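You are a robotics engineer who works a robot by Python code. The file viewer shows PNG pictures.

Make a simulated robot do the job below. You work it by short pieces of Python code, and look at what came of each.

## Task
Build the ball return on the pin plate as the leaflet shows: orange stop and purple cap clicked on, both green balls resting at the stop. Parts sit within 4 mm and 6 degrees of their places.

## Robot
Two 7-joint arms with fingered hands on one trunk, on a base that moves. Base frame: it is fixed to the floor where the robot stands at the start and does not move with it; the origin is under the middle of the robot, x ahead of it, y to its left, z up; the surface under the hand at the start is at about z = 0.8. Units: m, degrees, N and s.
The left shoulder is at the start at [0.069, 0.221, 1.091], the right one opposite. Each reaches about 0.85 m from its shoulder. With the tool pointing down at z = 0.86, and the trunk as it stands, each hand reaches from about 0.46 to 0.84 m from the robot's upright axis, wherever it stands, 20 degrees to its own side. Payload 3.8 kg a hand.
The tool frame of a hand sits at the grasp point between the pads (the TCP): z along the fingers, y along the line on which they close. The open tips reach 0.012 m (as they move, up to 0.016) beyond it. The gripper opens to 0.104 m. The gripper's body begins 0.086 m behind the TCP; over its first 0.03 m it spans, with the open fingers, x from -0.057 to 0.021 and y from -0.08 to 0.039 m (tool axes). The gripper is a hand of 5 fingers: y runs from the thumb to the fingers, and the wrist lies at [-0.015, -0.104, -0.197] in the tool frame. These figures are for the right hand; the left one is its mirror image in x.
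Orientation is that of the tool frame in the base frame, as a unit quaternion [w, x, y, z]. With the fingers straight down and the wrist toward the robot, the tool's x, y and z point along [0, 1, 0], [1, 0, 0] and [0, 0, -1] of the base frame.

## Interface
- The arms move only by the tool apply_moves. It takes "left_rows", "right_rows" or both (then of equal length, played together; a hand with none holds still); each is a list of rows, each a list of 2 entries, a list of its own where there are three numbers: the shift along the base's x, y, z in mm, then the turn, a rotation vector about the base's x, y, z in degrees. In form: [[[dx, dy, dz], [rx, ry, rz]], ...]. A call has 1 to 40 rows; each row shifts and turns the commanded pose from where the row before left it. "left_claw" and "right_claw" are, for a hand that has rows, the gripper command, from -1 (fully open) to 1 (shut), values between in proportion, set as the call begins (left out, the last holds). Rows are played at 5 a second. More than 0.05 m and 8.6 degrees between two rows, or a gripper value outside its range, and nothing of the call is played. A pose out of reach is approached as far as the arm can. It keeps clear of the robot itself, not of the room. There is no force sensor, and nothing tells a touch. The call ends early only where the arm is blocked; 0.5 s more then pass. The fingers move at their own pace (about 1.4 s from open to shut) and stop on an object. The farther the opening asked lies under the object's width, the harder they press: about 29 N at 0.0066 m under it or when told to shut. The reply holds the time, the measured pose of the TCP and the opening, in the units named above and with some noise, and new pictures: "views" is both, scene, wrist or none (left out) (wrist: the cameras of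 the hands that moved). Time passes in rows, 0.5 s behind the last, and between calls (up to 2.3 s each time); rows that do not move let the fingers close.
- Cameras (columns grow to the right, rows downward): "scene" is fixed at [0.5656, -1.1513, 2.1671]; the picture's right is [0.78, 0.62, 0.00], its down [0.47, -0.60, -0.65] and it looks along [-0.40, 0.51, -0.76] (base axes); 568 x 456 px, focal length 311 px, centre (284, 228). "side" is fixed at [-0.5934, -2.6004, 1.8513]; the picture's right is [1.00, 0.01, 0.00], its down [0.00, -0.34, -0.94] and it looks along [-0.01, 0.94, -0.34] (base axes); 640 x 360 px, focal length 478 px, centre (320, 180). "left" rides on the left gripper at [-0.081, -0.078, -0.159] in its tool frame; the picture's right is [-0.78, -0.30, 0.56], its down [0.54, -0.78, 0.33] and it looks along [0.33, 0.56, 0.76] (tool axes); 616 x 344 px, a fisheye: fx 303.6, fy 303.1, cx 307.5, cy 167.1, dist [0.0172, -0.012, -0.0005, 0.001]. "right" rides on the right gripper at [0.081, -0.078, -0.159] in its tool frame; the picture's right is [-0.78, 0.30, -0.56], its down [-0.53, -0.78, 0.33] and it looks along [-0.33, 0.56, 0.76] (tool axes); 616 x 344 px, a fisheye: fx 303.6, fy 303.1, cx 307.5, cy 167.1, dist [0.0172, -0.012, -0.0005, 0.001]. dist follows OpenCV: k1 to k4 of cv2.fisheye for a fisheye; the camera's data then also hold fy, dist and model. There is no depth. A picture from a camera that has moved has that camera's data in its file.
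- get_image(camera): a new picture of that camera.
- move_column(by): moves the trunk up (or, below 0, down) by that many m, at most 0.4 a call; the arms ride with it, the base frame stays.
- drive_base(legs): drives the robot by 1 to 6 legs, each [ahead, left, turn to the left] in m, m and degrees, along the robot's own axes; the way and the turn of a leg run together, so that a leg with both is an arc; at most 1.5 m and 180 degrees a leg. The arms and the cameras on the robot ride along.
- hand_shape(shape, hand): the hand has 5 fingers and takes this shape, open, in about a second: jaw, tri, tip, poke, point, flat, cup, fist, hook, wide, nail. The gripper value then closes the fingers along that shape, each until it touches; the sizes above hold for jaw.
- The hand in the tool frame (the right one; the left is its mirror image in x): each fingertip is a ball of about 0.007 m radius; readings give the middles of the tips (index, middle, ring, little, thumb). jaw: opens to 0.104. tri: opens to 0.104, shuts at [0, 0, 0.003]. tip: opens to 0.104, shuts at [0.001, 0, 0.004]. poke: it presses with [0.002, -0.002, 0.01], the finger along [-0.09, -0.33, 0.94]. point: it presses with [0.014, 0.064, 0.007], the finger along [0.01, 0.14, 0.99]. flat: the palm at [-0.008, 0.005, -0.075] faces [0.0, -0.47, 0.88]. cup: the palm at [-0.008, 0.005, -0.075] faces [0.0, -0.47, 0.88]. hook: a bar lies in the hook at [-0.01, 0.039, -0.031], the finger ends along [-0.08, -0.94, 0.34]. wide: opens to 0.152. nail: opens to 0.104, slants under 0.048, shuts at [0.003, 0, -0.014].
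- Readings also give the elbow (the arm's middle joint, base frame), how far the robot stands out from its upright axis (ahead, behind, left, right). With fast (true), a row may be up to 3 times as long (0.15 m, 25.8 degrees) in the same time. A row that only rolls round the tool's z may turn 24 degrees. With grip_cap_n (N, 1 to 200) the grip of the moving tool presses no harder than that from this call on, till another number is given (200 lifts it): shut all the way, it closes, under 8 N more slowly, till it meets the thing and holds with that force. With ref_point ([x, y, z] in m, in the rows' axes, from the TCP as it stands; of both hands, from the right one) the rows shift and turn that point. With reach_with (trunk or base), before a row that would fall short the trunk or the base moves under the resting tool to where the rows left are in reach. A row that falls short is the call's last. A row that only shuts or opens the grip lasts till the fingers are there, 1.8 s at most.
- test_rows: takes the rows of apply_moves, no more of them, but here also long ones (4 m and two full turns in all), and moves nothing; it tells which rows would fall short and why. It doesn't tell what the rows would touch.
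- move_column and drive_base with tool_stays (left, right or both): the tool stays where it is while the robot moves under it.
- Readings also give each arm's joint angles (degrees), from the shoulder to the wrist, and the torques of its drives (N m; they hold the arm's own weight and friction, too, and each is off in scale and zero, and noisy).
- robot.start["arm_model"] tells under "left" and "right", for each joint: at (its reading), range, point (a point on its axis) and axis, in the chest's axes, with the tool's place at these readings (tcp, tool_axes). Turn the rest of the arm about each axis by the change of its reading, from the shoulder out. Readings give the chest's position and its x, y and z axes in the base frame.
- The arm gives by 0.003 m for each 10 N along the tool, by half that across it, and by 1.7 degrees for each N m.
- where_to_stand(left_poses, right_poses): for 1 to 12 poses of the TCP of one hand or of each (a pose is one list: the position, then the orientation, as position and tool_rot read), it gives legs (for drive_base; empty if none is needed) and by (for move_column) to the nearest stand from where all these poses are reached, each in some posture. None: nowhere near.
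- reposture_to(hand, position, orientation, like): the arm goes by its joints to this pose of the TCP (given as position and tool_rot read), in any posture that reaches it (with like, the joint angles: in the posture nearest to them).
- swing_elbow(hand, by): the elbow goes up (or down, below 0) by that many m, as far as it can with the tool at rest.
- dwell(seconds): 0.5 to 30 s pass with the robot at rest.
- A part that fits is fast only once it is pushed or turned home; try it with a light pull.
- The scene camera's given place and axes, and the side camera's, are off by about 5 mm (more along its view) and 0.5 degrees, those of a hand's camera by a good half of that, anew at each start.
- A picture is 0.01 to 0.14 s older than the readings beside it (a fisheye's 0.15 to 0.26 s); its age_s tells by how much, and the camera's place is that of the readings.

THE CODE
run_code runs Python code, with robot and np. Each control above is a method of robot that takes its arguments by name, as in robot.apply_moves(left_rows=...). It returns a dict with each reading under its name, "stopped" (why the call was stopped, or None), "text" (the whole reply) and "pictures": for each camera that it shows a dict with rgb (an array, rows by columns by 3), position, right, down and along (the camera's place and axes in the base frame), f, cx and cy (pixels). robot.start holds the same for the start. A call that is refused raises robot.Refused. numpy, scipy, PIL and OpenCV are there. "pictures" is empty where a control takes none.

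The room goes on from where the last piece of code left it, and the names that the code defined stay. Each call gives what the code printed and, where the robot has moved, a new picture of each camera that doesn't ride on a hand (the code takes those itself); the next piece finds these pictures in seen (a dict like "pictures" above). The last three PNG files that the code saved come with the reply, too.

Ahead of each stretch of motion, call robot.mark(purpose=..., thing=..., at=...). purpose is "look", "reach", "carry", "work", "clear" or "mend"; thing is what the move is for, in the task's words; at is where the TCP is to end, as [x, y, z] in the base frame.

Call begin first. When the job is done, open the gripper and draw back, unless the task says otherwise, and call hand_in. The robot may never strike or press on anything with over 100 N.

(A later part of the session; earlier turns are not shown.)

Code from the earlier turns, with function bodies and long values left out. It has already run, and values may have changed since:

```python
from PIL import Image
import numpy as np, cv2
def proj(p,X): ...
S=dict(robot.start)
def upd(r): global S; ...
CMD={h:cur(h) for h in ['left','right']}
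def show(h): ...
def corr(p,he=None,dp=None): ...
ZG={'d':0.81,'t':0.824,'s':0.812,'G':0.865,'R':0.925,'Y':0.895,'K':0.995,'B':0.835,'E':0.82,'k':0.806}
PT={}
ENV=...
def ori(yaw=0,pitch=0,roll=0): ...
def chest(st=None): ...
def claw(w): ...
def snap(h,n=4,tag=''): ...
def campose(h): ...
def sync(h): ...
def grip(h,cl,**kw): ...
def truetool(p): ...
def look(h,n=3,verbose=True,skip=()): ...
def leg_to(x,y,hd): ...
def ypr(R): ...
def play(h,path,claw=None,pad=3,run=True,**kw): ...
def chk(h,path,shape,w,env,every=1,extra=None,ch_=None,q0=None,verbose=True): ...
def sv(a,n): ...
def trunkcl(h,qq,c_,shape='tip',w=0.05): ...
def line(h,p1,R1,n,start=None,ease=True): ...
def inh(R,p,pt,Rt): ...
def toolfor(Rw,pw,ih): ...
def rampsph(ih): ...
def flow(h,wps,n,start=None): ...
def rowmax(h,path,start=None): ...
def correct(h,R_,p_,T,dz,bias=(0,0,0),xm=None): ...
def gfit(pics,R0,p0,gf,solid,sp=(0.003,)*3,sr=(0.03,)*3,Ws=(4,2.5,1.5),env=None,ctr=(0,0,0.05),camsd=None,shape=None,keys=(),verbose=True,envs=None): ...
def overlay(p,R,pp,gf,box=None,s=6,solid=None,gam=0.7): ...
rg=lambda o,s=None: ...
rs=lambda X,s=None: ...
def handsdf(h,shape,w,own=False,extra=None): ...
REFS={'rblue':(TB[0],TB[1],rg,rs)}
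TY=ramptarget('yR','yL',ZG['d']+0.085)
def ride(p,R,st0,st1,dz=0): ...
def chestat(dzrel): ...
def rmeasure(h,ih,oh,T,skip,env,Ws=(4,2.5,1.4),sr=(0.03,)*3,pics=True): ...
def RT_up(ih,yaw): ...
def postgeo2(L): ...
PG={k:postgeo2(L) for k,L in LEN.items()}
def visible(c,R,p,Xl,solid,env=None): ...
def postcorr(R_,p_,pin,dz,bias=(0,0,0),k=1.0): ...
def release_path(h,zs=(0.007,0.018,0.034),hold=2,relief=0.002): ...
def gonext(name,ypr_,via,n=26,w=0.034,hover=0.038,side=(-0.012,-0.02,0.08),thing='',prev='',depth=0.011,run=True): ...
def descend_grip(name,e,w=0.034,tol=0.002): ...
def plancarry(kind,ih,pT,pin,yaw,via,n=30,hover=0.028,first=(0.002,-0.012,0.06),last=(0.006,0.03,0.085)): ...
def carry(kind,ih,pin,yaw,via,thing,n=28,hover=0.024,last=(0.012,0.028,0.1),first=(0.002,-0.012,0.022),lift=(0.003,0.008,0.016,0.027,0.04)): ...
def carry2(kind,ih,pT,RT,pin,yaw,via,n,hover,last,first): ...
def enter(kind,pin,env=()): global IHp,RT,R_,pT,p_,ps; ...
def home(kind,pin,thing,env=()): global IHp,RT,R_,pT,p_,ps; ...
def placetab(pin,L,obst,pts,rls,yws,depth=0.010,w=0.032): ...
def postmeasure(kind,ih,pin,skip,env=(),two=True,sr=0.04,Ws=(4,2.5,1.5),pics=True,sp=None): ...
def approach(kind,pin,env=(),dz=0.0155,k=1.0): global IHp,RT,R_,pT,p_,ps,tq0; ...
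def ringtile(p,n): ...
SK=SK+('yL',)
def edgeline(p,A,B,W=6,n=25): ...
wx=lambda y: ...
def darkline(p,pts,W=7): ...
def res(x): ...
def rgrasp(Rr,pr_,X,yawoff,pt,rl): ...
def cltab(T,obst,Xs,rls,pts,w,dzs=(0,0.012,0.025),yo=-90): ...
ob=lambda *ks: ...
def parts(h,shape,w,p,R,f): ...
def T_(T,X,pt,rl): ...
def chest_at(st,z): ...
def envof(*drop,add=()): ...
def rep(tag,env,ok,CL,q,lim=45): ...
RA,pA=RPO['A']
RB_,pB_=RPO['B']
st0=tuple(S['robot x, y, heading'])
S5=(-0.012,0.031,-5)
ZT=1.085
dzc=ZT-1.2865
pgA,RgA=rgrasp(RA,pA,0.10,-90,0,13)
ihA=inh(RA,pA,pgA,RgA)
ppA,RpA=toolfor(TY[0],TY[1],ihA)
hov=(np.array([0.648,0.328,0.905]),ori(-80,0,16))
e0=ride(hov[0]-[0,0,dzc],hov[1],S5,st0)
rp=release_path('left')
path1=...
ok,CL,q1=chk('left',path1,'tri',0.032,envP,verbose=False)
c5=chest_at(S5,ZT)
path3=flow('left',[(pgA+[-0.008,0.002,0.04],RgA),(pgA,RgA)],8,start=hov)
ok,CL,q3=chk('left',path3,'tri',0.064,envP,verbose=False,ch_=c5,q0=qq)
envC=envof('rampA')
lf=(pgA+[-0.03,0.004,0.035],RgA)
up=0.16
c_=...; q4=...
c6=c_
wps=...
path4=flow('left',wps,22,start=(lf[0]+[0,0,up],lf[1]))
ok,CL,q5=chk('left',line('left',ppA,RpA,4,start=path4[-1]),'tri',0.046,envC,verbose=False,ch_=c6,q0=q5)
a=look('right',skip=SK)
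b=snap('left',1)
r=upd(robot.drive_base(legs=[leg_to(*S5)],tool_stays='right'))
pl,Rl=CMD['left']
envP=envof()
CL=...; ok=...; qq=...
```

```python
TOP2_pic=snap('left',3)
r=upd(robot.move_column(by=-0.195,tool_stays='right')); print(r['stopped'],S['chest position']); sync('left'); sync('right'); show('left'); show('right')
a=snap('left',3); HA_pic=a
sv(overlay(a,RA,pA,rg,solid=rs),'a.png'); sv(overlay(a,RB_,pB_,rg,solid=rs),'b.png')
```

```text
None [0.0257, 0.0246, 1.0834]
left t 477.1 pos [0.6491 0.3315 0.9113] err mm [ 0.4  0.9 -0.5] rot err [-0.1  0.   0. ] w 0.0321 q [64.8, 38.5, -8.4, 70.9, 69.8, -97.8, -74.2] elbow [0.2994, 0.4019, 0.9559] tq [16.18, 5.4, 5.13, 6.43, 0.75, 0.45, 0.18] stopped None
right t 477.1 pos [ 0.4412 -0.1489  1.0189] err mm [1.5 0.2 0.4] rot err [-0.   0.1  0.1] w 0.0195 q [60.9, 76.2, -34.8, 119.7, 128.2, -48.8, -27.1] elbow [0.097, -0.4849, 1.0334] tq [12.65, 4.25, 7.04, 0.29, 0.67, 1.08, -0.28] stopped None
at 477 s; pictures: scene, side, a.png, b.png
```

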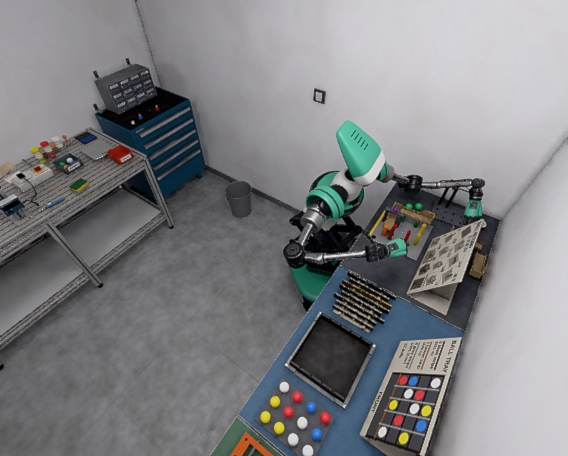

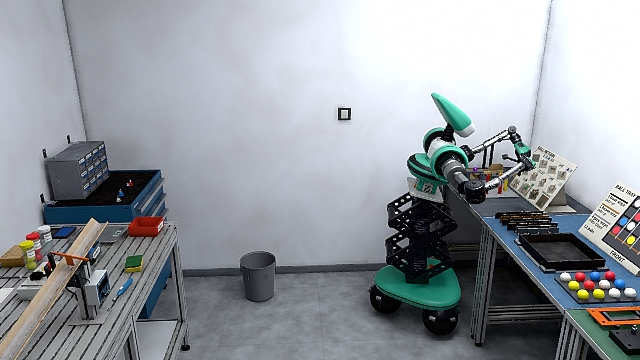

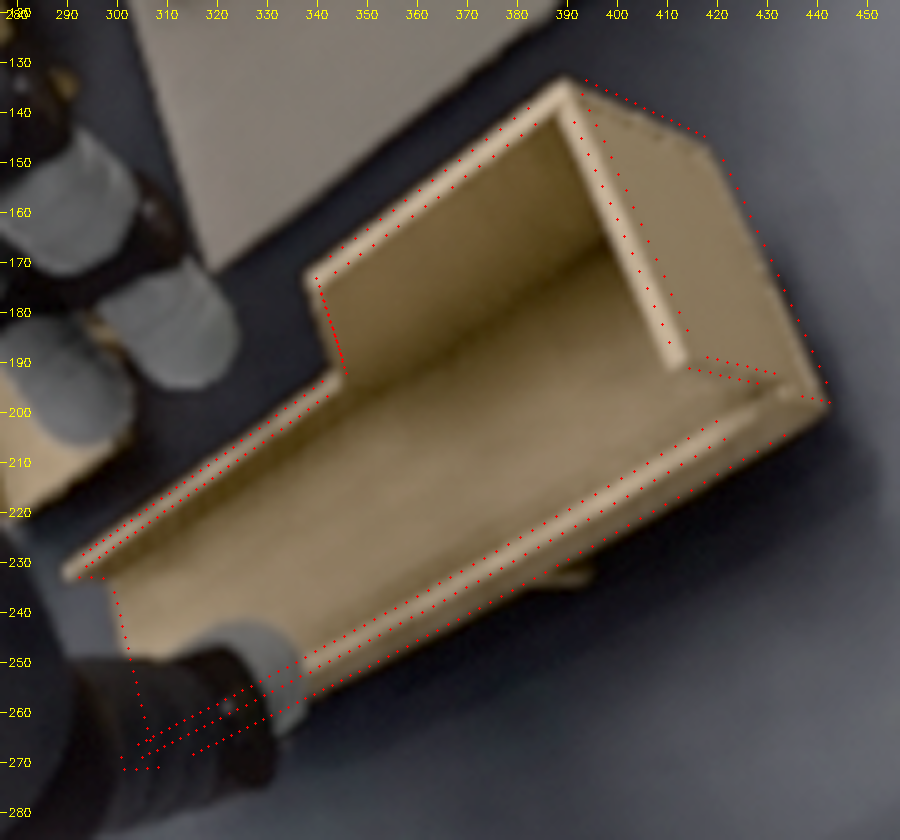

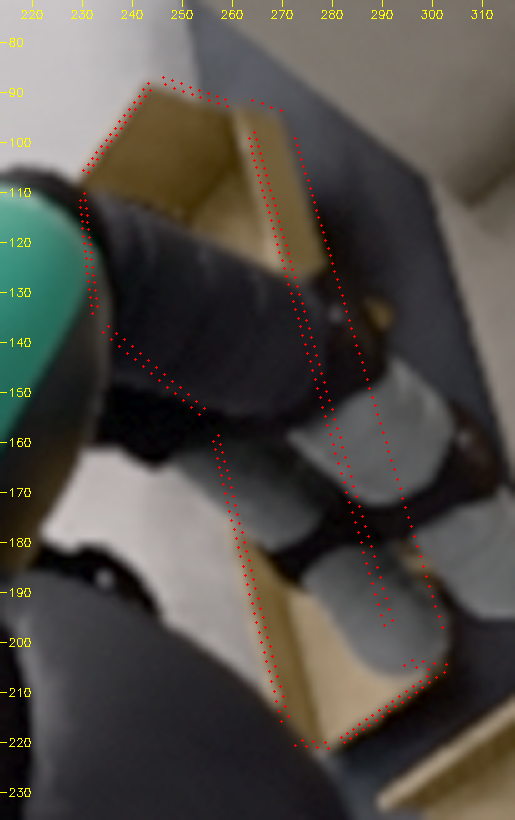

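```python
hsd=handsdf('left','tri',0.032,True)
RA2,pA2,ob,_=gfit([a],RA,pA,rg,rs,sp=(0.004,0.004,0.001),sr=(0.003,0.003,0.03),Ws=(4,2.5,1.5),envs=[[hsd]],ctr=(0.085,0,0.025))
RB2,pB2,ob,_=gfit([a],RB_,pB_+(pA2-pA),rg,rs,sp=(0.002,0.002,0.001),sr=(0.003,0.003,0.01),Ws=(2.5,1.5),envs=[[hsd]],ctr=(0.085,0,0.025))
print(pA2,np.degrees(np.arctan2(RA2[1,0],RA2[0,0])),pB2)
sv(overlay(a,RA2,pA2,rg,solid=rs),'a.png'); sv(a['rgb'],'b.png')
dT=truetool(a)[0]-CMD['left'][0]; print(dT*1000)
```

```text
fit n [292] rms 0.28 d mm [1.1 0.8 1.4] deg [-0.04 -0.08  0.12] sd [0.2 0.1 0.3] [0.15 0.12 0.09] []
  fit n [99] rms 0.51 d mm [ 0.7 -0.6 -0.9] deg [0.02 0.03 0.98] sd [0.9 0.8 0.6] [0.16 0.17 0.48] []
[0.5989 0.3076 0.8013] 3.967124540908545 [0.7972 0.0954 0.8004]
[-0. -0.  0.]
at 477 s; pictures: a.png, b.png
```

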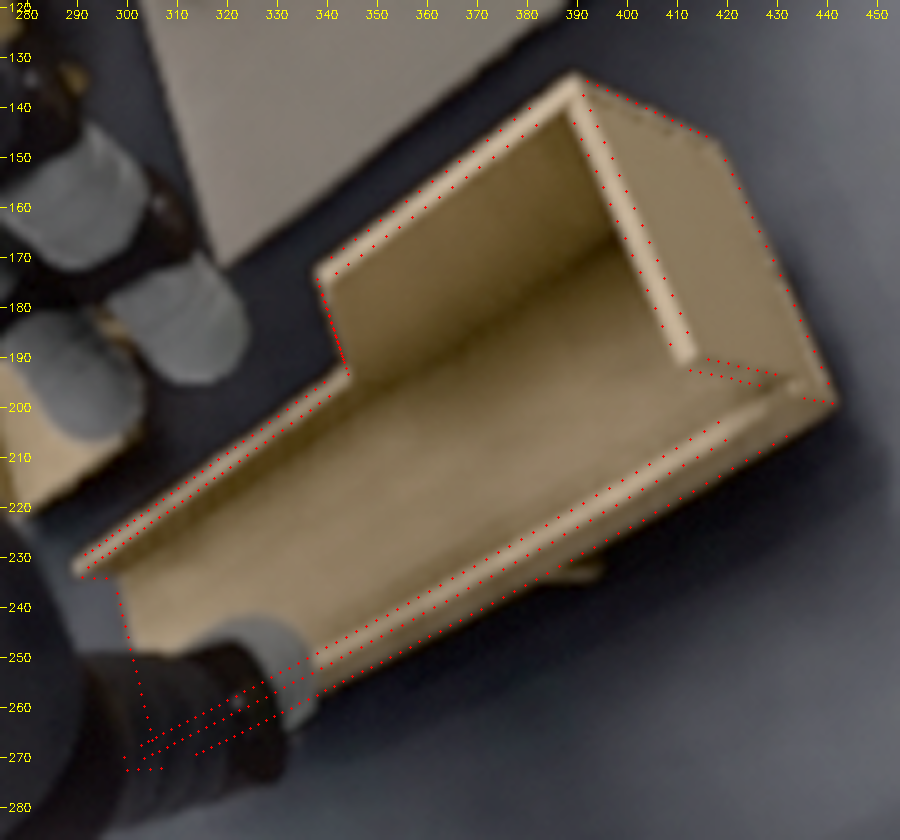

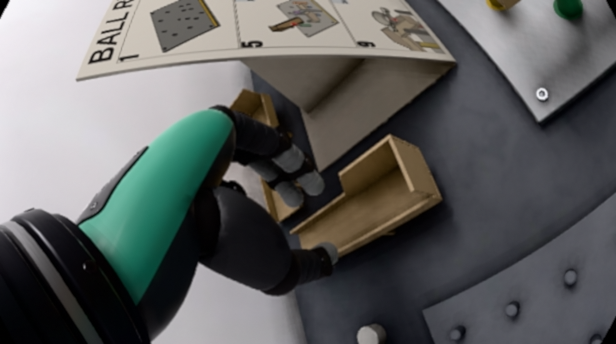

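```python
pgA,RgA=rgrasp(RA2,pA2,0.10,-90,0,13)
path3=flow('left',[(pgA+[-0.010,0.003,0.05],RgA),(pgA+[0,0,0.022],RgA),(pgA,RgA)],11)
envP=envof(); ok,CL,q3=chk('left',path3,'tri',0.066,envP,verbose=False); rep('down',envP,ok,CL,q3); print(CL[:,list(envP).index('rampA')].round(3))
assert ok and CL.min()>0.004
robot.mark(purpose='reach',thing='ramp',at=[float(v) for v in pgA])
r=play('left',path3,claw=claw(0.066),pad=3)
a=snap('left',3); hsd=handsdf('left','tri',0.066,True)
RA3,pA3,ob,_=gfit([a],RA2,pA2,rg,rs,sp=(0.003,0.003,0.002),sr=(0.005,0.005,0.02),Ws=(3,2,1.4),envs=[[hsd]],ctr=(0.085,0,0.025))
print('want-have',(rgrasp(RA3,pA3,0.10,-90,0,13)[0]-campose('left')[0])*1000)
sv(overlay(a,RA3,pA3,rg,solid=rs),'a.png'); sv(a['rgb'],'b.png')
```

```text
down True [ 77.  29. -17.  39.  66. -91. -94.] m23 {'funarm': 44, 'rampA': 8, 'rampB': 39, 'ball2': 44, 'bench': 17, 'leaflet': 43}
[0.034 0.032 0.029 0.026 0.024 0.022 0.02  0.017 0.01  0.008 0.008]
left t 480.6 pos [0.6978 0.313  0.8284] err mm [-0.1 -0.5 -0.6] rot err [ 0.   0.1 -0.3] w 0.0656 q [77.2, 28.9, -16.4, 37.6, 65.6, -91.3, -94.9] elbow [0.3427, 0.3517, 0.9887] tq [17.32, 3.03, 3.96, 7.39, 0.82, 0.24, 0.14] stopped None
  fit n [259] rms 0.36 d mm [-1.2  0.2 -0.7] deg [-0.01  0.16 -0.1 ] sd [0.1 0.1 0.2] [0.19 0.1  0.08] []
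want-have [-0.5534  0.6182  0.9481]
at 481 s; pictures: scene, side, a.png, b.png
```

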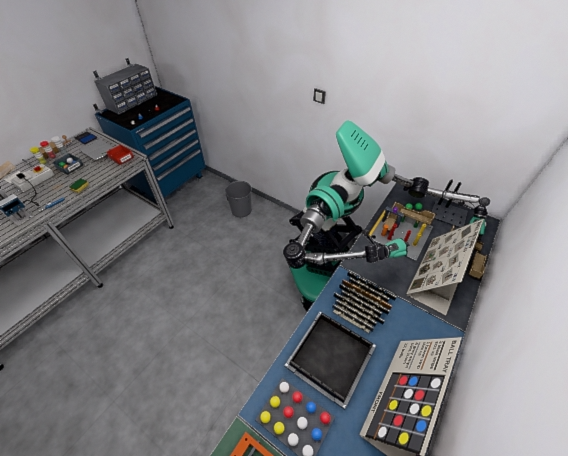

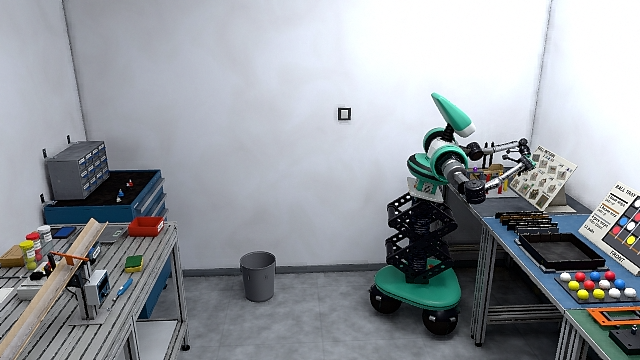

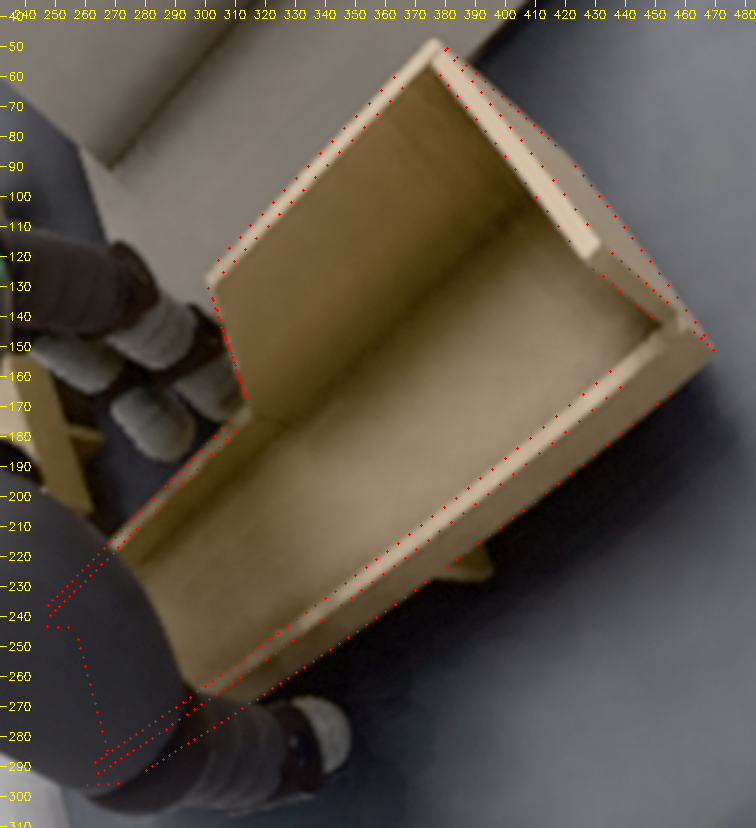

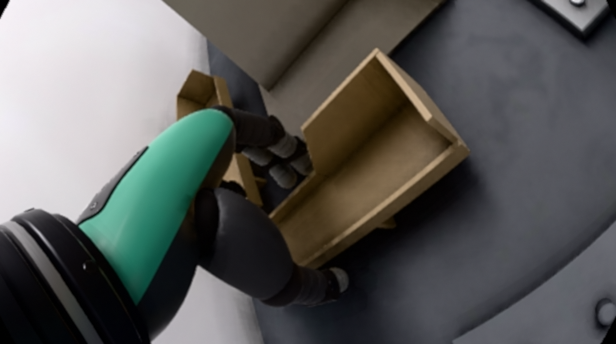

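```python
GA_pic=a
r=grip('left',claw(0.03),grip_cap_n=12); r=play('left',[],pad=1) if False else r
a=snap('left',3); hsd=handsdf('left','tri',0.046,True)
RA4,pA4,ob,_=gfit([a],RA3,pA3,rg,rs,sp=(0.003,0.003,0.002),sr=(0.02,0.02,0.03),Ws=(3,2,1.4),envs=[[hsd]],ctr=(0.085,0,0.025))
pT,RT=truetool(a)[:2]; ihA=inh(RA4,pA4,pT,RT)
tips=np.array(S['left_fingertips'])@RT.T+pT; print(((tips-pA4)@RA4*1000).round(1))
sv(overlay(a,RA4,pA4,rg,solid=rs),'a.png'); show('left')
```

```text
grip 0.0424 [[-0.0082, 0.0284, 0.004], [0.0083, 0.0284, 0.0034], [0.0248, -0.0068, -0.0597], [0.0366, -0.0082, -0.0657], [-0.0005, -0.0288, 0.0034]] None
  fit n [246] rms 0.34 d mm [ 0.1 -0.8  0.7] deg [ 0.13 -0.33 -0.17] sd [0.1 0.1 0.2] [0.26 0.1  0.08] []
[[ 92.5 -29.3  20.3]
 [108.5 -29.3  24.5]
 [110.8   6.   89.6]
 [121.    7.5  98. ]
 [ 99.8  27.9  22.5]]
left t 482.0 pos [0.6978 0.3128 0.8285] err mm [-0.1 -0.7 -0.5] rot err [-0.1  0.1 -0.2] w 0.0424 q [77.2, 28.9, -16.3, 37.6, 65.6, -91.3, -94.9] elbow [0.3427, 0.3517, 0.9887] tq [17.84, 2.39, 3.59, 7.38, 0.74, 0.29, 0.07] stopped None
at 482 s; pictures: scene, side, a.png
```

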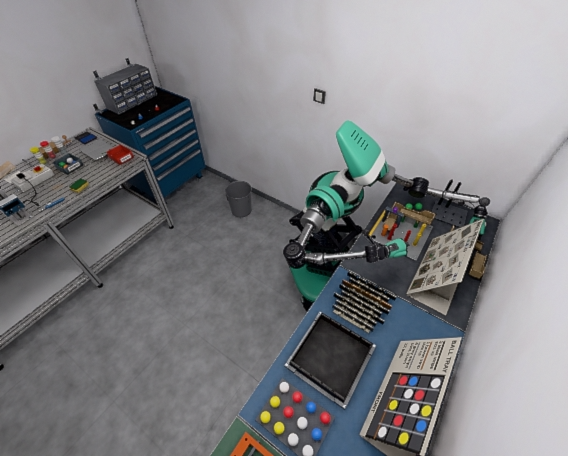

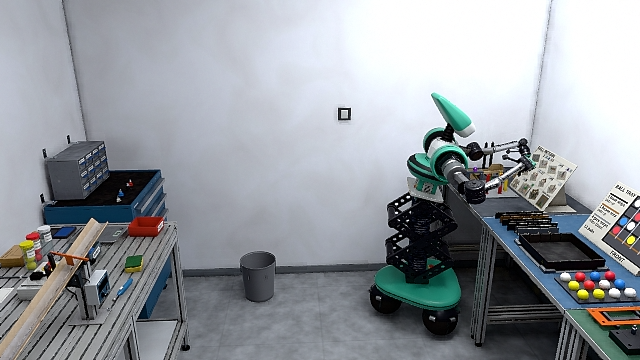

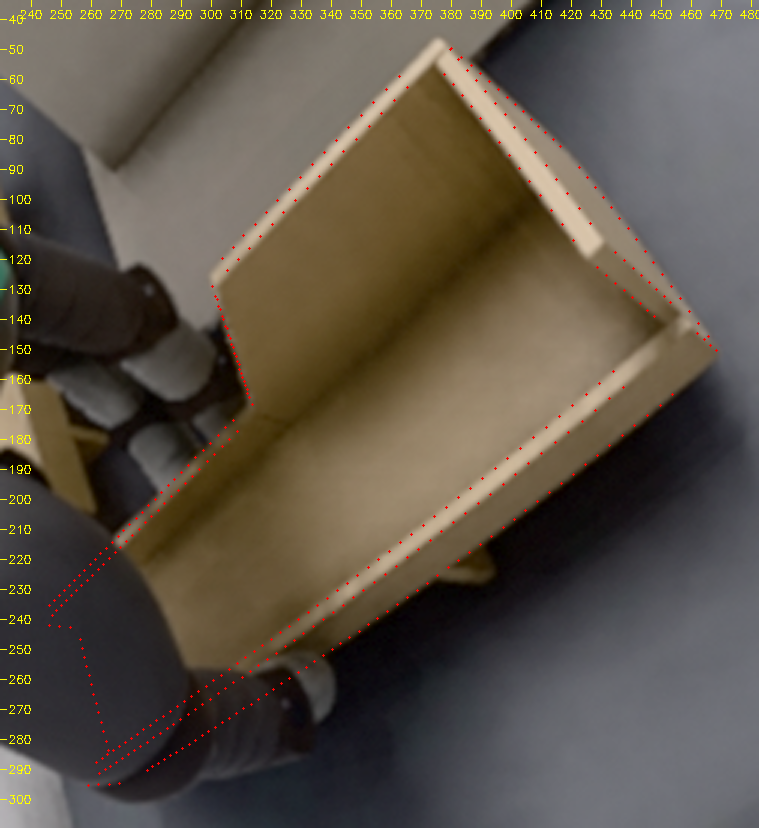

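```python
p0,R0=CMD['left']; lf=(p0+[-0.04,0.008,0.04],R0)
path=flow('left',[(p0+[-0.002,0.001,0.02],R0),lf],7)
envC=envof('rampA'); ok,CL,q4=chk('left',path,'tri',0.046,envC,verbose=False,extra=rampsph(ihA)); rep('lift',envC,ok,CL,q4)
ppA,RpA=toolfor(TY[0],TY[1],ihA)
robot.mark(purpose='carry',thing='ramp',at=[float(v) for v in ppA])
r=play('left',path,pad=3)
a=snap('left',3); pT,RT=truetool(a)[:2]
R_,p_,ob,_=gfit([a],RT@ihA[0],pT+RT@ihA[1],rg,rs,sp=(0.002,0.002,0.002),sr=(0.03,0.04,0.02),Ws=(6,4,2,1.4),envs=[[hsd]],ctr=(0.10,0,0.023))
ihA=inh(R_,p_,pT,RT); sv(overlay(a,R_,p_,rg,solid=rs),'a.png'); sv(a['rgb'],'b.png'); LA_pic=a
tips=np.array(S['left_fingertips'])@RT.T+pT; print(((tips-p_)@R_*1000).round(1)[[0,1,4]])
ppA,RpA=toolfor(TY[0],TY[1],ihA); print(ppA,ypr(RpA))
```

```text
lift True [ 68.  35. -12.  60.  70. -98. -84.] m16 {'rampB': 26, 'ball2': 44, 'bench': 9}
left t 484.1 pos [0.6577 0.3235 0.8696] err mm [-0.2  2.   0.6] rot err [ 0.   0.1 -0.3] w 0.0419 q [67.9, 35.1, -11.4, 59.5, 69.6, -98.7, -84.2] elbow [0.3094, 0.3857, 0.9613] tq [17.28, 3.8, 4.69, 6.6, 0.77, 0.41, 0.08] stopped None
  fit n [248] rms 0.37 d mm [ 0.   0.2 -0.9] deg [ 0.74 -1.79  0.1 ] sd [0.1 0.1 0.2] [0.28 0.12 0.09] []
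[[ 92.4 -29.5  21.8]
 [108.5 -29.4  25.5]
 [ 99.9  27.8  23.1]]
[0.4748 0.1529 0.9214] [ 4.1096  0.7183 10.726 ]
at 484 s; pictures: scene, side, a.png, b.png
```

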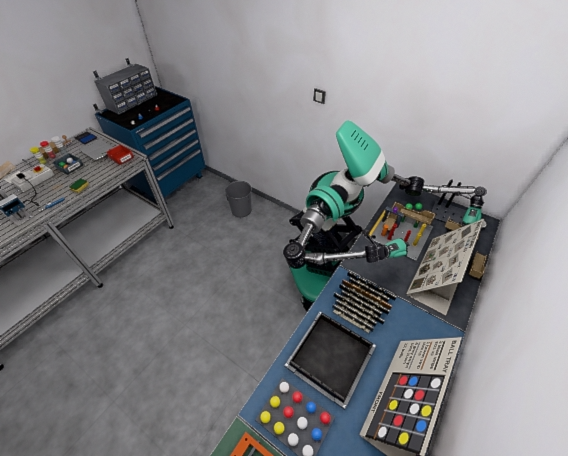

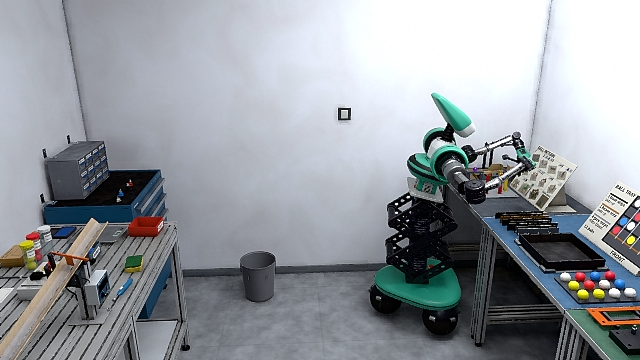

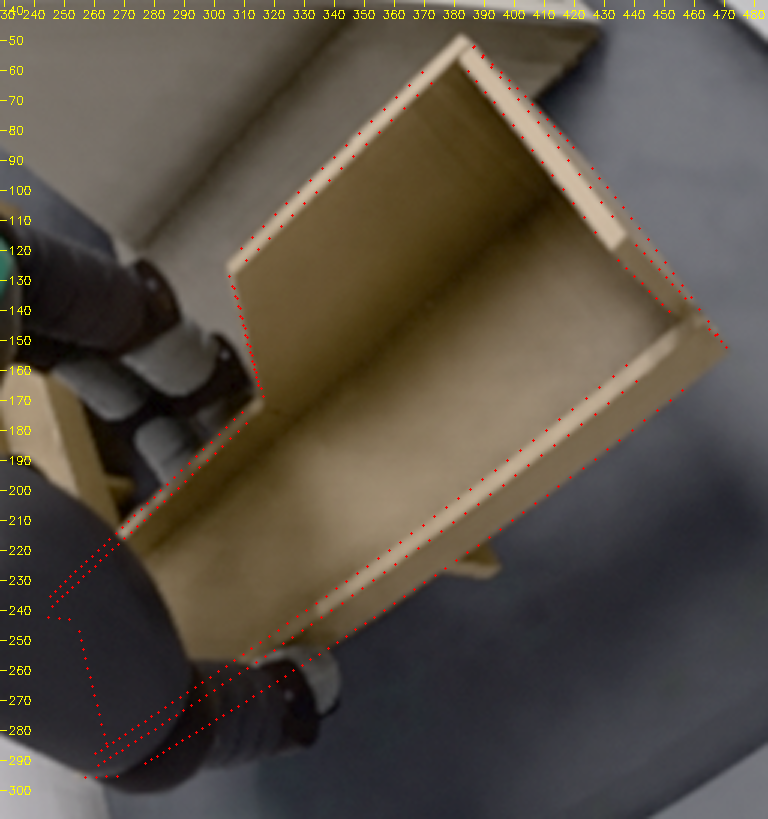

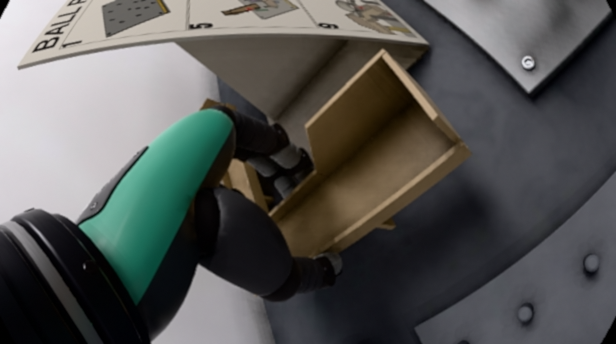

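```python
pl,Rl=CMD['left']; qq=np.array(S['left_joint angles'],float); up=0.17
for k in np.linspace(0,1,6)[1:]:
    ok,CL,qq=chk('left',[(pl+[0,0,up*k],Rl)],'tri',0.046,envC,verbose=False,ch_=chestat(up*k),q0=qq,extra=rampsph(ihA)); rep('col',envC,ok,CL,qq); assert ok and CL.min()>0.02
r=upd(robot.move_column(by=up,tool_stays='right')); print(r['stopped'],S['chest position']); sync('left'); sync('right'); show('left'); show('right')
yA=ypr(RpA)
offY=TY[0]@np.array([-0.0025,0,0])+np.array([-0.0025,0,0])
wps=[(np.array([0.575,0.285,1.02]),ori(-50,0,12)),(np.array([0.487,0.185,0.998]),ori(-2,0.5,11)),(ppA+offY+[0,0,0.04],RpA)]
path4=flow('left',wps,24); print(rowmax('left',path4))
ok,CL,q5=chk('left',path4,'tri',0.046,envC,verbose=True,every=3,extra=rampsph(ihA)); rep('carry',envC,ok,CL,q5)
print(play('left',path4+[(ppA,RpA)],run=False)['text'])
```

```text
col True [ 67.  34. -12.  56.  69. -98. -86.] m17 {'leaflet': 43}
col True [ 68.  33. -14.  50.  68. -97. -88.] m18 {'leaflet': 37}
col True [ 69.  32. -15.  45.  67. -96. -90.] m19 {'leaflet': 36}
col True [ 71.  30. -16.  40.  66. -94. -92.] m20 {'leaflet': 36}
col True [ 72.  29. -17.  34.  65. -93. -95.] m21 {'leaflet': 41}
None [-0.0282, 0.0295, 1.2614]
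left t 487.3 pos [0.6588 0.3222 1.0388] err mm [1.2 1.5 0.9] rot err [-0.1  0.   0.1] w 0.0415 q [74.7, 25.1, -10.1, 26.7, 56.1, -92.9, -99.2] elbow [0.3068, 0.3455, 1.2064] tq [18.09, 0.98, 2.8, 7.91, 0.84, 0.15, 0.15] stopped None
right t 487.3 pos [ 0.4422 -0.15    1.0169] err mm [ 1.5 -0.5  0.8] rot err [0.1 0.  0. ] w 0.0195 q [38.4, 63.8, -47.1, 103.2, 127.8, -41.9, -54.4] elbow [0.0722, -0.4513, 1.1542] tq [14.35, 4.97, 6.74, 2.92, 0.77, 0.64, -0.33] stopped None
(np.float64(0.0151), np.float64(5.3))
0 True [ 70.  26.  -9.  34.  57. -94. -95.] [0.6535 0.3197 1.0371] {}
3 True [ 56.  28.  -5.  57.  57. -93. -79.] [0.6325 0.3134 1.0327] {}
6 True [ 43.  29.  -2.  78.  54. -91. -60.] [0.6025 0.3007 1.0262] {}
9 True [ 32.  28.  -0.  96.  44. -88. -39.] [0.5697 0.2814 1.0188] {}
12 True [ 25.  24.  -2. 109.  30. -90. -18.] [0.5372 0.2531 1.0133] {}
15 True [ 21.  20.  -8. 117.  13. -94.   0.] [0.5088 0.219  1.0076] {}
18 True [  21.   15.  -16.  120.   -1. -100.   14.] [0.4881 0.1869 0.9987] {}
21 True [  18.   12.  -21.  119.   -9. -100.   22.] [0.4763 0.161  0.9746] {'rgreen': 25}
23 True [ 17.  11. -23. 117. -12. -99.  25.] [0.4724 0.1504 0.9614] {'rgreen': 17, 'prF': 28, 'pyR': 28, 'pyL': 28}
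carry True [ 17.  11. -23. 117. -12. -99.  25.] m15 {'rgreen': 17, 'leaflet': 41, 'prF': 28, 'pyR': 28, 'pyL': 28}
every row is in reach
left fingertips at the last pose, as now bent (base frame): [[0.502, 0.148, 0.916], [0.501, 0.165, 0.92], [0.469, 0.166, 0.991], [0.467, 0.177, 0.998], [0.444, 0.152, 0.918]]
at 487 s; pictures: scene, side
```

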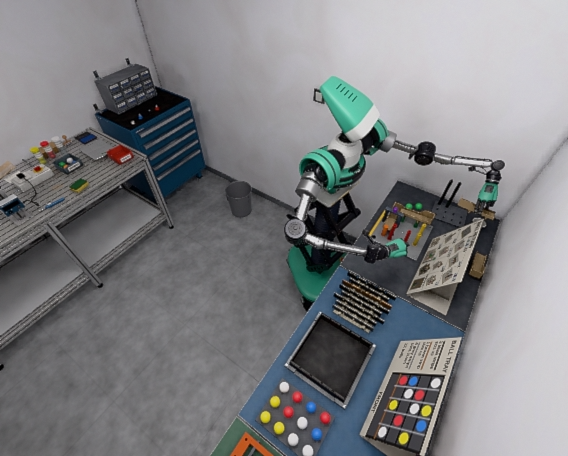

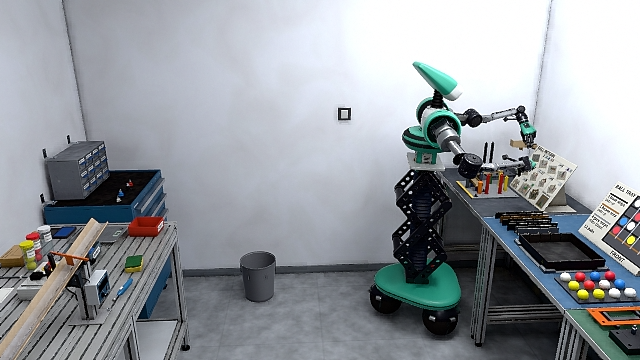

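```python
print(trunkcl('left',q5,chest()))
r=play('left',path4,pad=4)
evl=[ENV[k] for k in ('bridge','cap','pstop','prF','prN','pyR','pyL')]
R_,p_,ps,pT,RT=rmeasure('left',ihA,'right',TY,SK,evl)
sv(np.vstack([ps[0]['rgb'],ps[1]['rgb']]),'c.png')
```

```text
0.03625731889987774
left t 493.0 pos [0.4704 0.1526 0.9633] err mm [-2.   2.2  1.9] rot err [0.1 0.3 0.3] w 0.0415 q [18.7, 13.8, -24.4, 118.0, -9.4, -100.5, 27.2] elbow [0.1414, 0.2937, 0.9892] tq [10.78, -1.97, 3.64, 7.55, -0.44, 0.71, 0.02] stopped None
   epnp left ['kI'] [63] [ 1.08 -0.4   1.41  0.08 -0.01 -0.07] res 0.50
   epnp right ['kO'] [218, 97, 167] [ 0.05  0.01  0.23 -0.21  0.11  0.11] res 0.36
  fit n [248, 295] rms 0.52 d mm [-0.1 -0.6 -0.5] deg [ 0.08 -1.08 -0.04] sd [0.1 0.1 0.2] [0.08 0.22 0.07] [-0.2 -0.1 -1.6]
  socket errors mm [[-3.3, -1.1, 39.0], [-3.5, -1.1, 39.3]] rot deg (base) [ 0.22 -0.87  0.15]
at 493 s; pictures: scene, side, a.png, b.png, c.png
```

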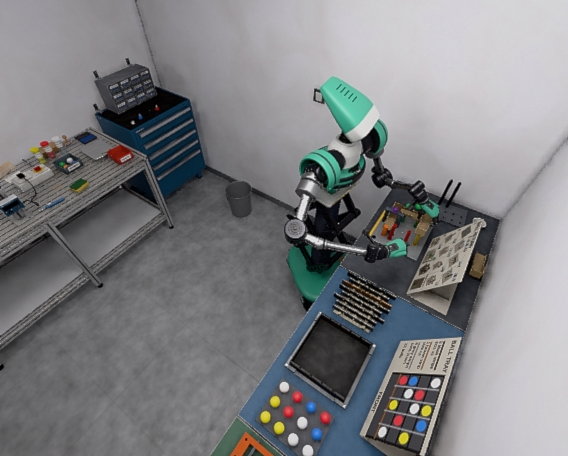

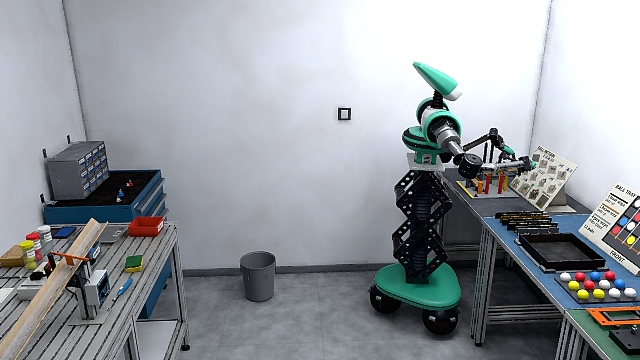

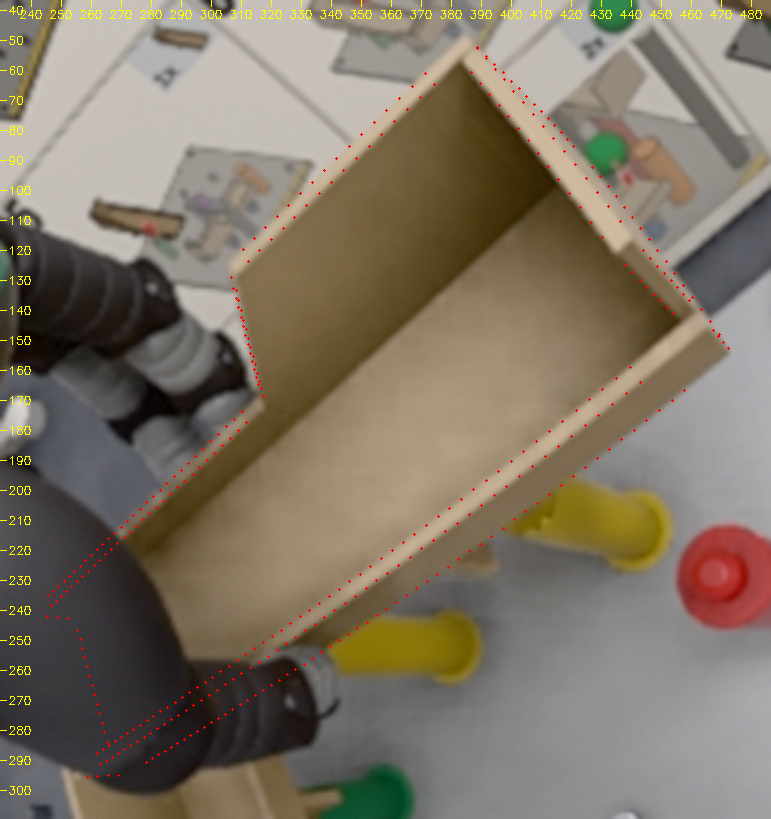

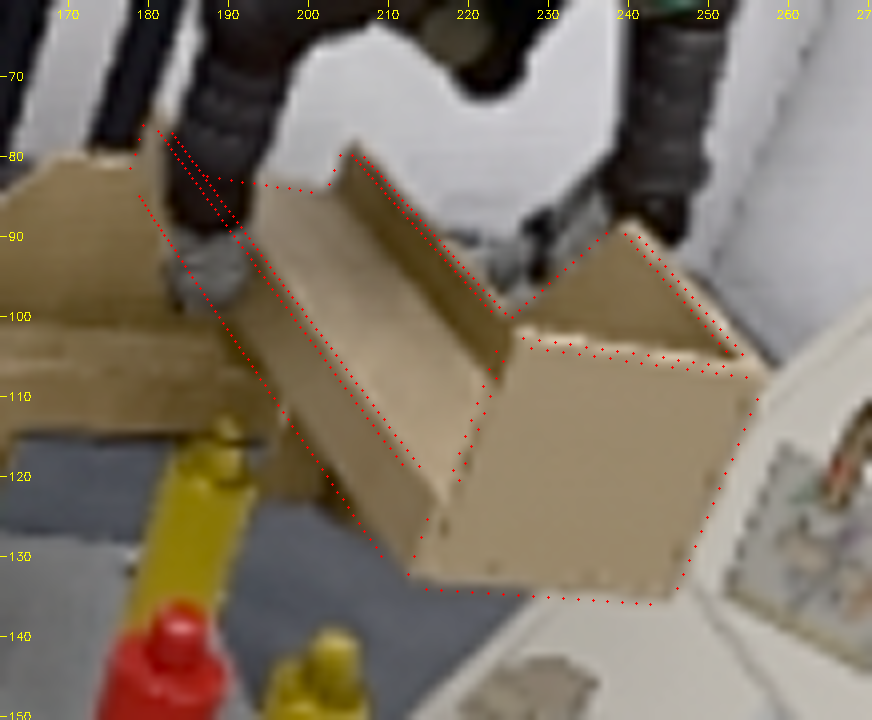

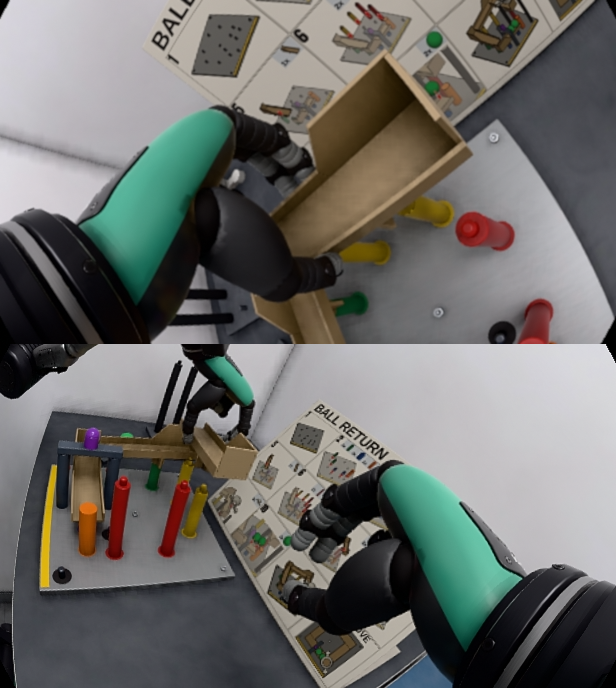

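```python
for k in ('rF','rN','yR','yL'): REFS['p'+k]=(np.eye(3),np.r_[PT[k],ZG['d']],*PG[k[0]])
evl=[ENV[k] for k in ('cap','pstop')]
ihA=inh(R_,p_,pT,RT)
R_,p_,ps,pT,RT=rmeasure('left',ihA,'right',TY,SK,evl,Ws=(2.5,1.4))
def refsview(p,names,box=None,sc=4):
    im=Image.fromarray(p['rgb']); x0,y0,x1,y1=box or (0,0,616,344); im=im.crop((x0,y0,x1,y1)).resize(((x1-x0)*sc,(y1-y0)*sc),Image.BICUBIC); d=ImageDraw.Draw(im); c=corr(p)
    for n in names:
        R,pp,gf,so=REFS[n] if isinstance(n,str) else n; g=gf(R.T@(c['position']-pp),None)
        for e in g:
            A,B=np.array(e[0]),np.array(e[1]); m=max(2,int(np.linalg.norm(B-A)/0.003)); X=(A+(B-A)*np.linspace(0,1,m)[:,None])@R.T+pp
            for u,v in proj(c,X): d.ellipse([(u+.5-x0)*sc-1,(v+.5-y0)*sc-1,(u+.5-x0)*sc+1,(v+.5-y0)*sc+1],fill=(0,255,255))
    return np.array(im)
from PIL import ImageDraw
try:
    sv(refsview(ps[0],['prF','prN','pyR','pyL'],(320,170,580,344)),'a.png'); sv(refsview(ps[1],['prF','prN','pyR','pyL',(R_,p_,rg,rs)],(90,60,270,230),5),'b.png')
except Exception as e: print(e, PG['r'][0](np.array([0.1,0,0.2]),None)[:1])
```

```text
epnp left ['kI'] [62, 83, 52, 46, 26] [ 0.27 -1.06  1.52  0.07  0.08 -0.06] res 0.41
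   epnp right ['kO'] [219, 178, 166, 74, 79, 72, 31] [ 0.5  -0.41  0.12 -0.19  0.09  0.02] res 0.32
  fit n [247, 298] rms 0.51 d mm [-0.  0.  0.] deg [-0.    0.07  0.01] sd [0.1 0.1 0.2] [0.08 0.22 0.07] [ 0.3 -0.4 -1.3]
  socket errors mm [[-2.7, -1.0, 39.5], [-2.9, -1.1, 39.7]] rot deg (base) [ 0.16 -0.75  0.15]
at 493 s; pictures: a.png, b.png
```

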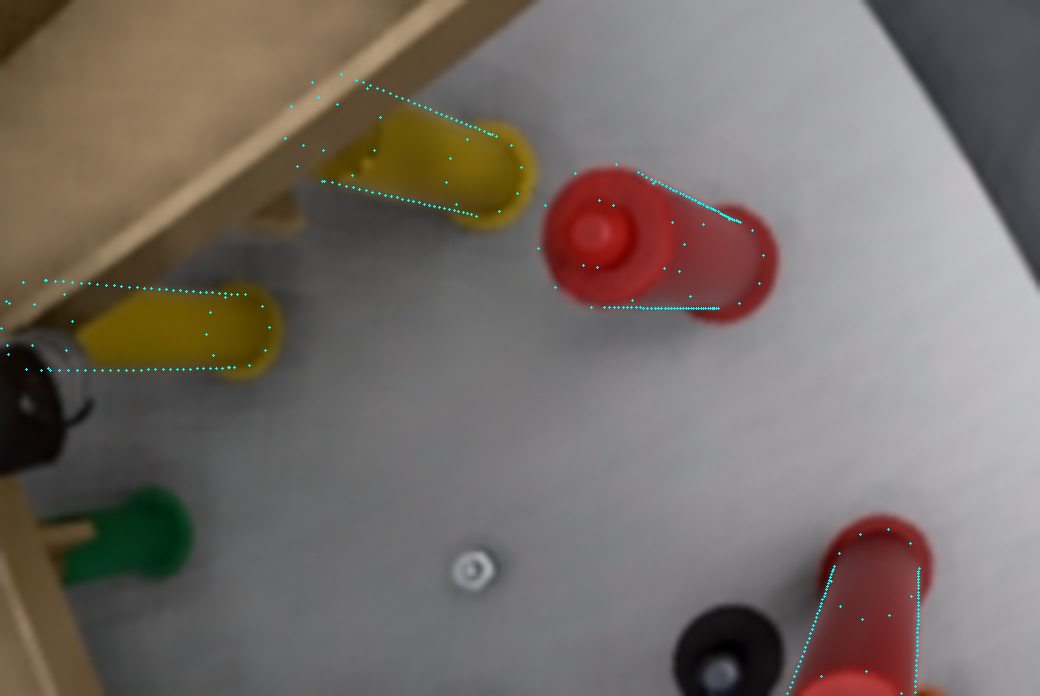

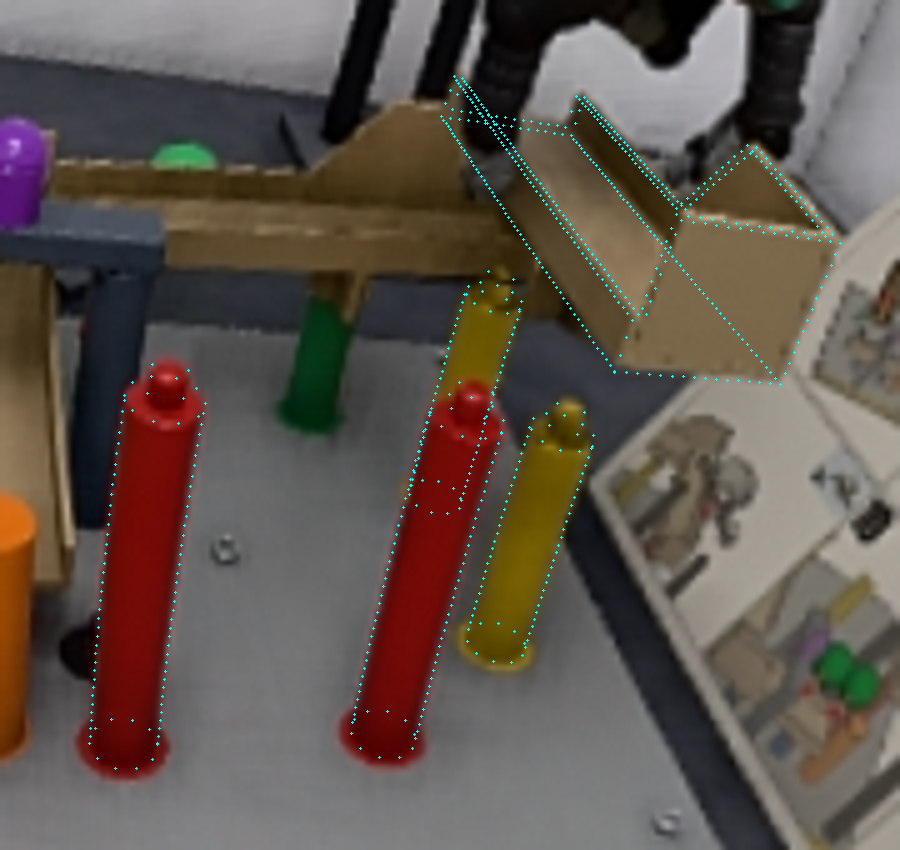

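```python
ihA=inh(R_,p_,pT,RT)
p1,R1=correct('left',R_,p_,TY,0.0155,bias=(-0.0015,-0.0015,0))
print((p1-CMD['left'][0])*1000)
r=play('left',line('left',p1,R1,6),pad=4); tq0=np.array(S['left_joint torques'])
R_,p_,ps,pT,RT=rmeasure('left',ihA,'right',TY,SK,evl,Ws=(3,2,1.4))
sv(refsview(ps[1],['pyR','pyL',(R_,p_,rg,rs)],(150,70,270,190),7),'b.png')
```

```text
[  1.663   -0.3766 -24.1076]
left t 495.3 pos [0.4737 0.1525 0.938 ] err mm [-0.4  2.4  0.7] rot err [ 0.  -0.   0.4] w 0.0413 q [16.6, 14.0, -24.6, 115.5, -9.7, -96.6, 28.4] elbow [0.134, 0.2953, 0.986] tq [11.13, -1.06, 3.49, 8.16, -0.54, 0.66, 0.08] stopped None
   epnp left [] [49, 82, 38, 30, 18] [ 0.19 -0.25 -0.26  0.09  0.05  0.  ] res 0.46
   epnp right ['kO'] [221, 176, 161, 73, 80, 67, 27] [ 0.42 -0.35  0.07 -0.17  0.12 -0.  ] res 0.32
  fit n [249, 306] rms 0.56 d mm [-0.5 -0.2  0.1] deg [ 0.22 -0.27  1.64] sd [0.1 0.1 0.2] [0.1  0.23 0.08] [ 0.1 -1.4 -0. ]
  socket errors mm [[0.0, -1.4, 14.6], [-2.5, -1.6, 14.8]] rot deg (base) [ 0.15 -0.52  1.83]
at 495 s; pictures: scene, side, a.png, b.png
```

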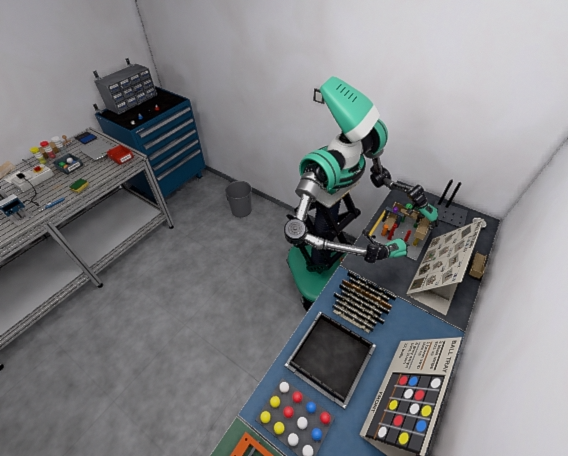

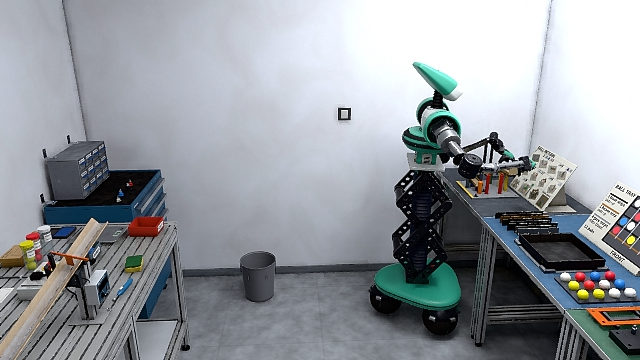

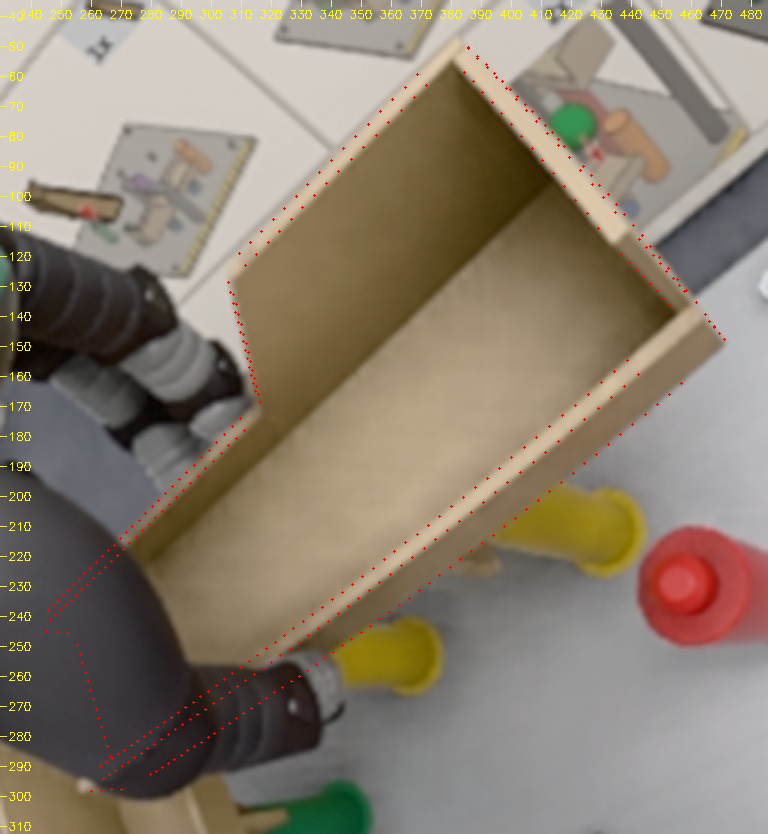

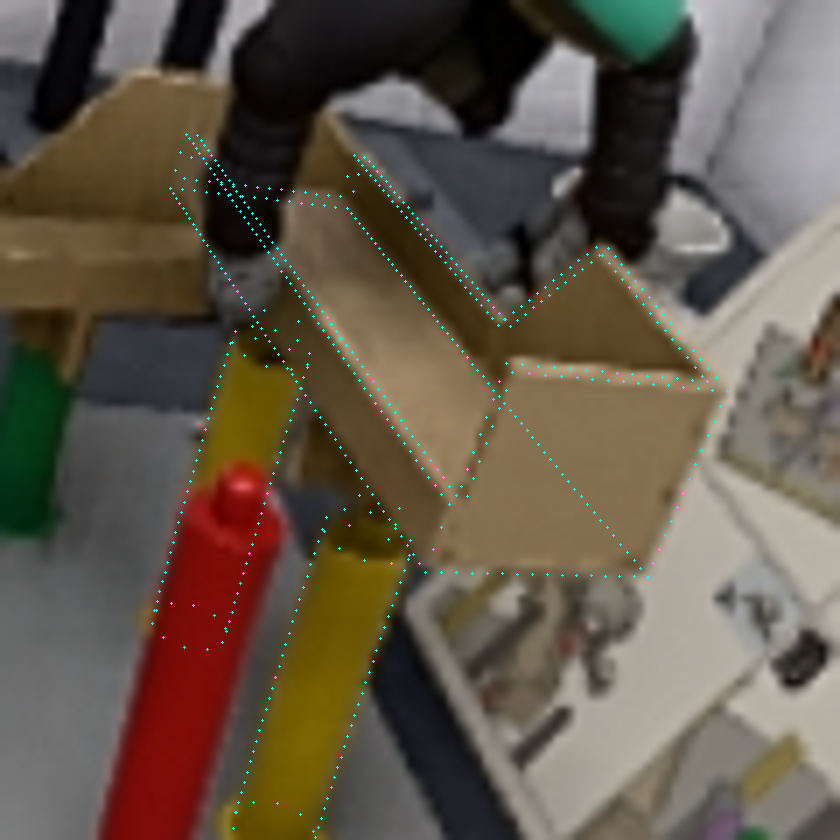

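```python
ihA=inh(R_,p_,pT,RT)
for i in range(2):
    R_,p_,ps,pT,RT=rmeasure('left',ihA,'right',TY,SK,evl,Ws=(3,2,1.4)); print(ps[0]['tips'][[0,1,4]].tolist())
print(ps[0].keys())
sv(np.array(Image.fromarray(ps[1]['rgb'][70:130,160:230]).resize((980,840),Image.BICUBIC)),'b.png')
sv(refsview(ps[0],['rgreen'],(220,250,400,344),5),'a.png')
```

```text
epnp left [] [51, 82, 38, 30, 17] [ 0.14 -0.3  -0.38  0.09  0.05  0.01] res 0.46
   epnp right ['kO'] [221, 176, 160, 73, 80, 70, 28] [ 0.43 -0.36  0.08 -0.17  0.12  0.  ] res 0.31
  fit n [250, 304] rms 0.58 d mm [-0.1 -0.   0.1] deg [0.07 0.02 0.07] sd [0.1 0.1 0.2] [0.1  0.24 0.08] [ 0.2 -1.4  0.1]
  socket errors mm [[-0.0, -1.4, 14.8], [-2.6, -1.7, 15.0]] rot deg (base) [ 0.23 -0.5   1.89]
[[-0.0082, 0.0275, 0.0042], [0.0087, 0.0263, 0.0039], [-0.0008, -0.0312, 0.0027]]
   epnp left [] [48, 82, 38, 30, 17] [ 0.22 -0.26 -0.23  0.08  0.05 -0.  ] res 0.45
   epnp right ['kO'] [221, 175, 160, 72, 80, 70, 28] [ 0.47 -0.32  0.06 -0.17  0.11  0.01] res 0.31
  fit n [252, 305] rms 0.58 d mm [-0.1 -0.   0.1] deg [ 0.08 -0.01  0.08] sd [0.1 0.1 0.2] [0.1  0.23 0.08] [ 0.1 -1.5 -0. ]
  socket errors mm [[0.0, -1.4, 14.6], [-2.6, -1.6, 14.9]] rot deg (base) [ 0.23 -0.53  1.91]
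[[-0.0082, 0.0275, 0.0042], [0.0087, 0.0263, 0.0039], [-0.0008, -0.0312, 0.0027]]
dict_keys(['position', 'right', 'down', 'along', 'f', 'cx', 'cy', 'fy', 'dist', 'model', 'age_s', 'rgb', 'hand', 'tcp', 'R', 'tag', 't', 'tips', 'base', 'dp'])
at 495 s; pictures: b.png, a.png
```

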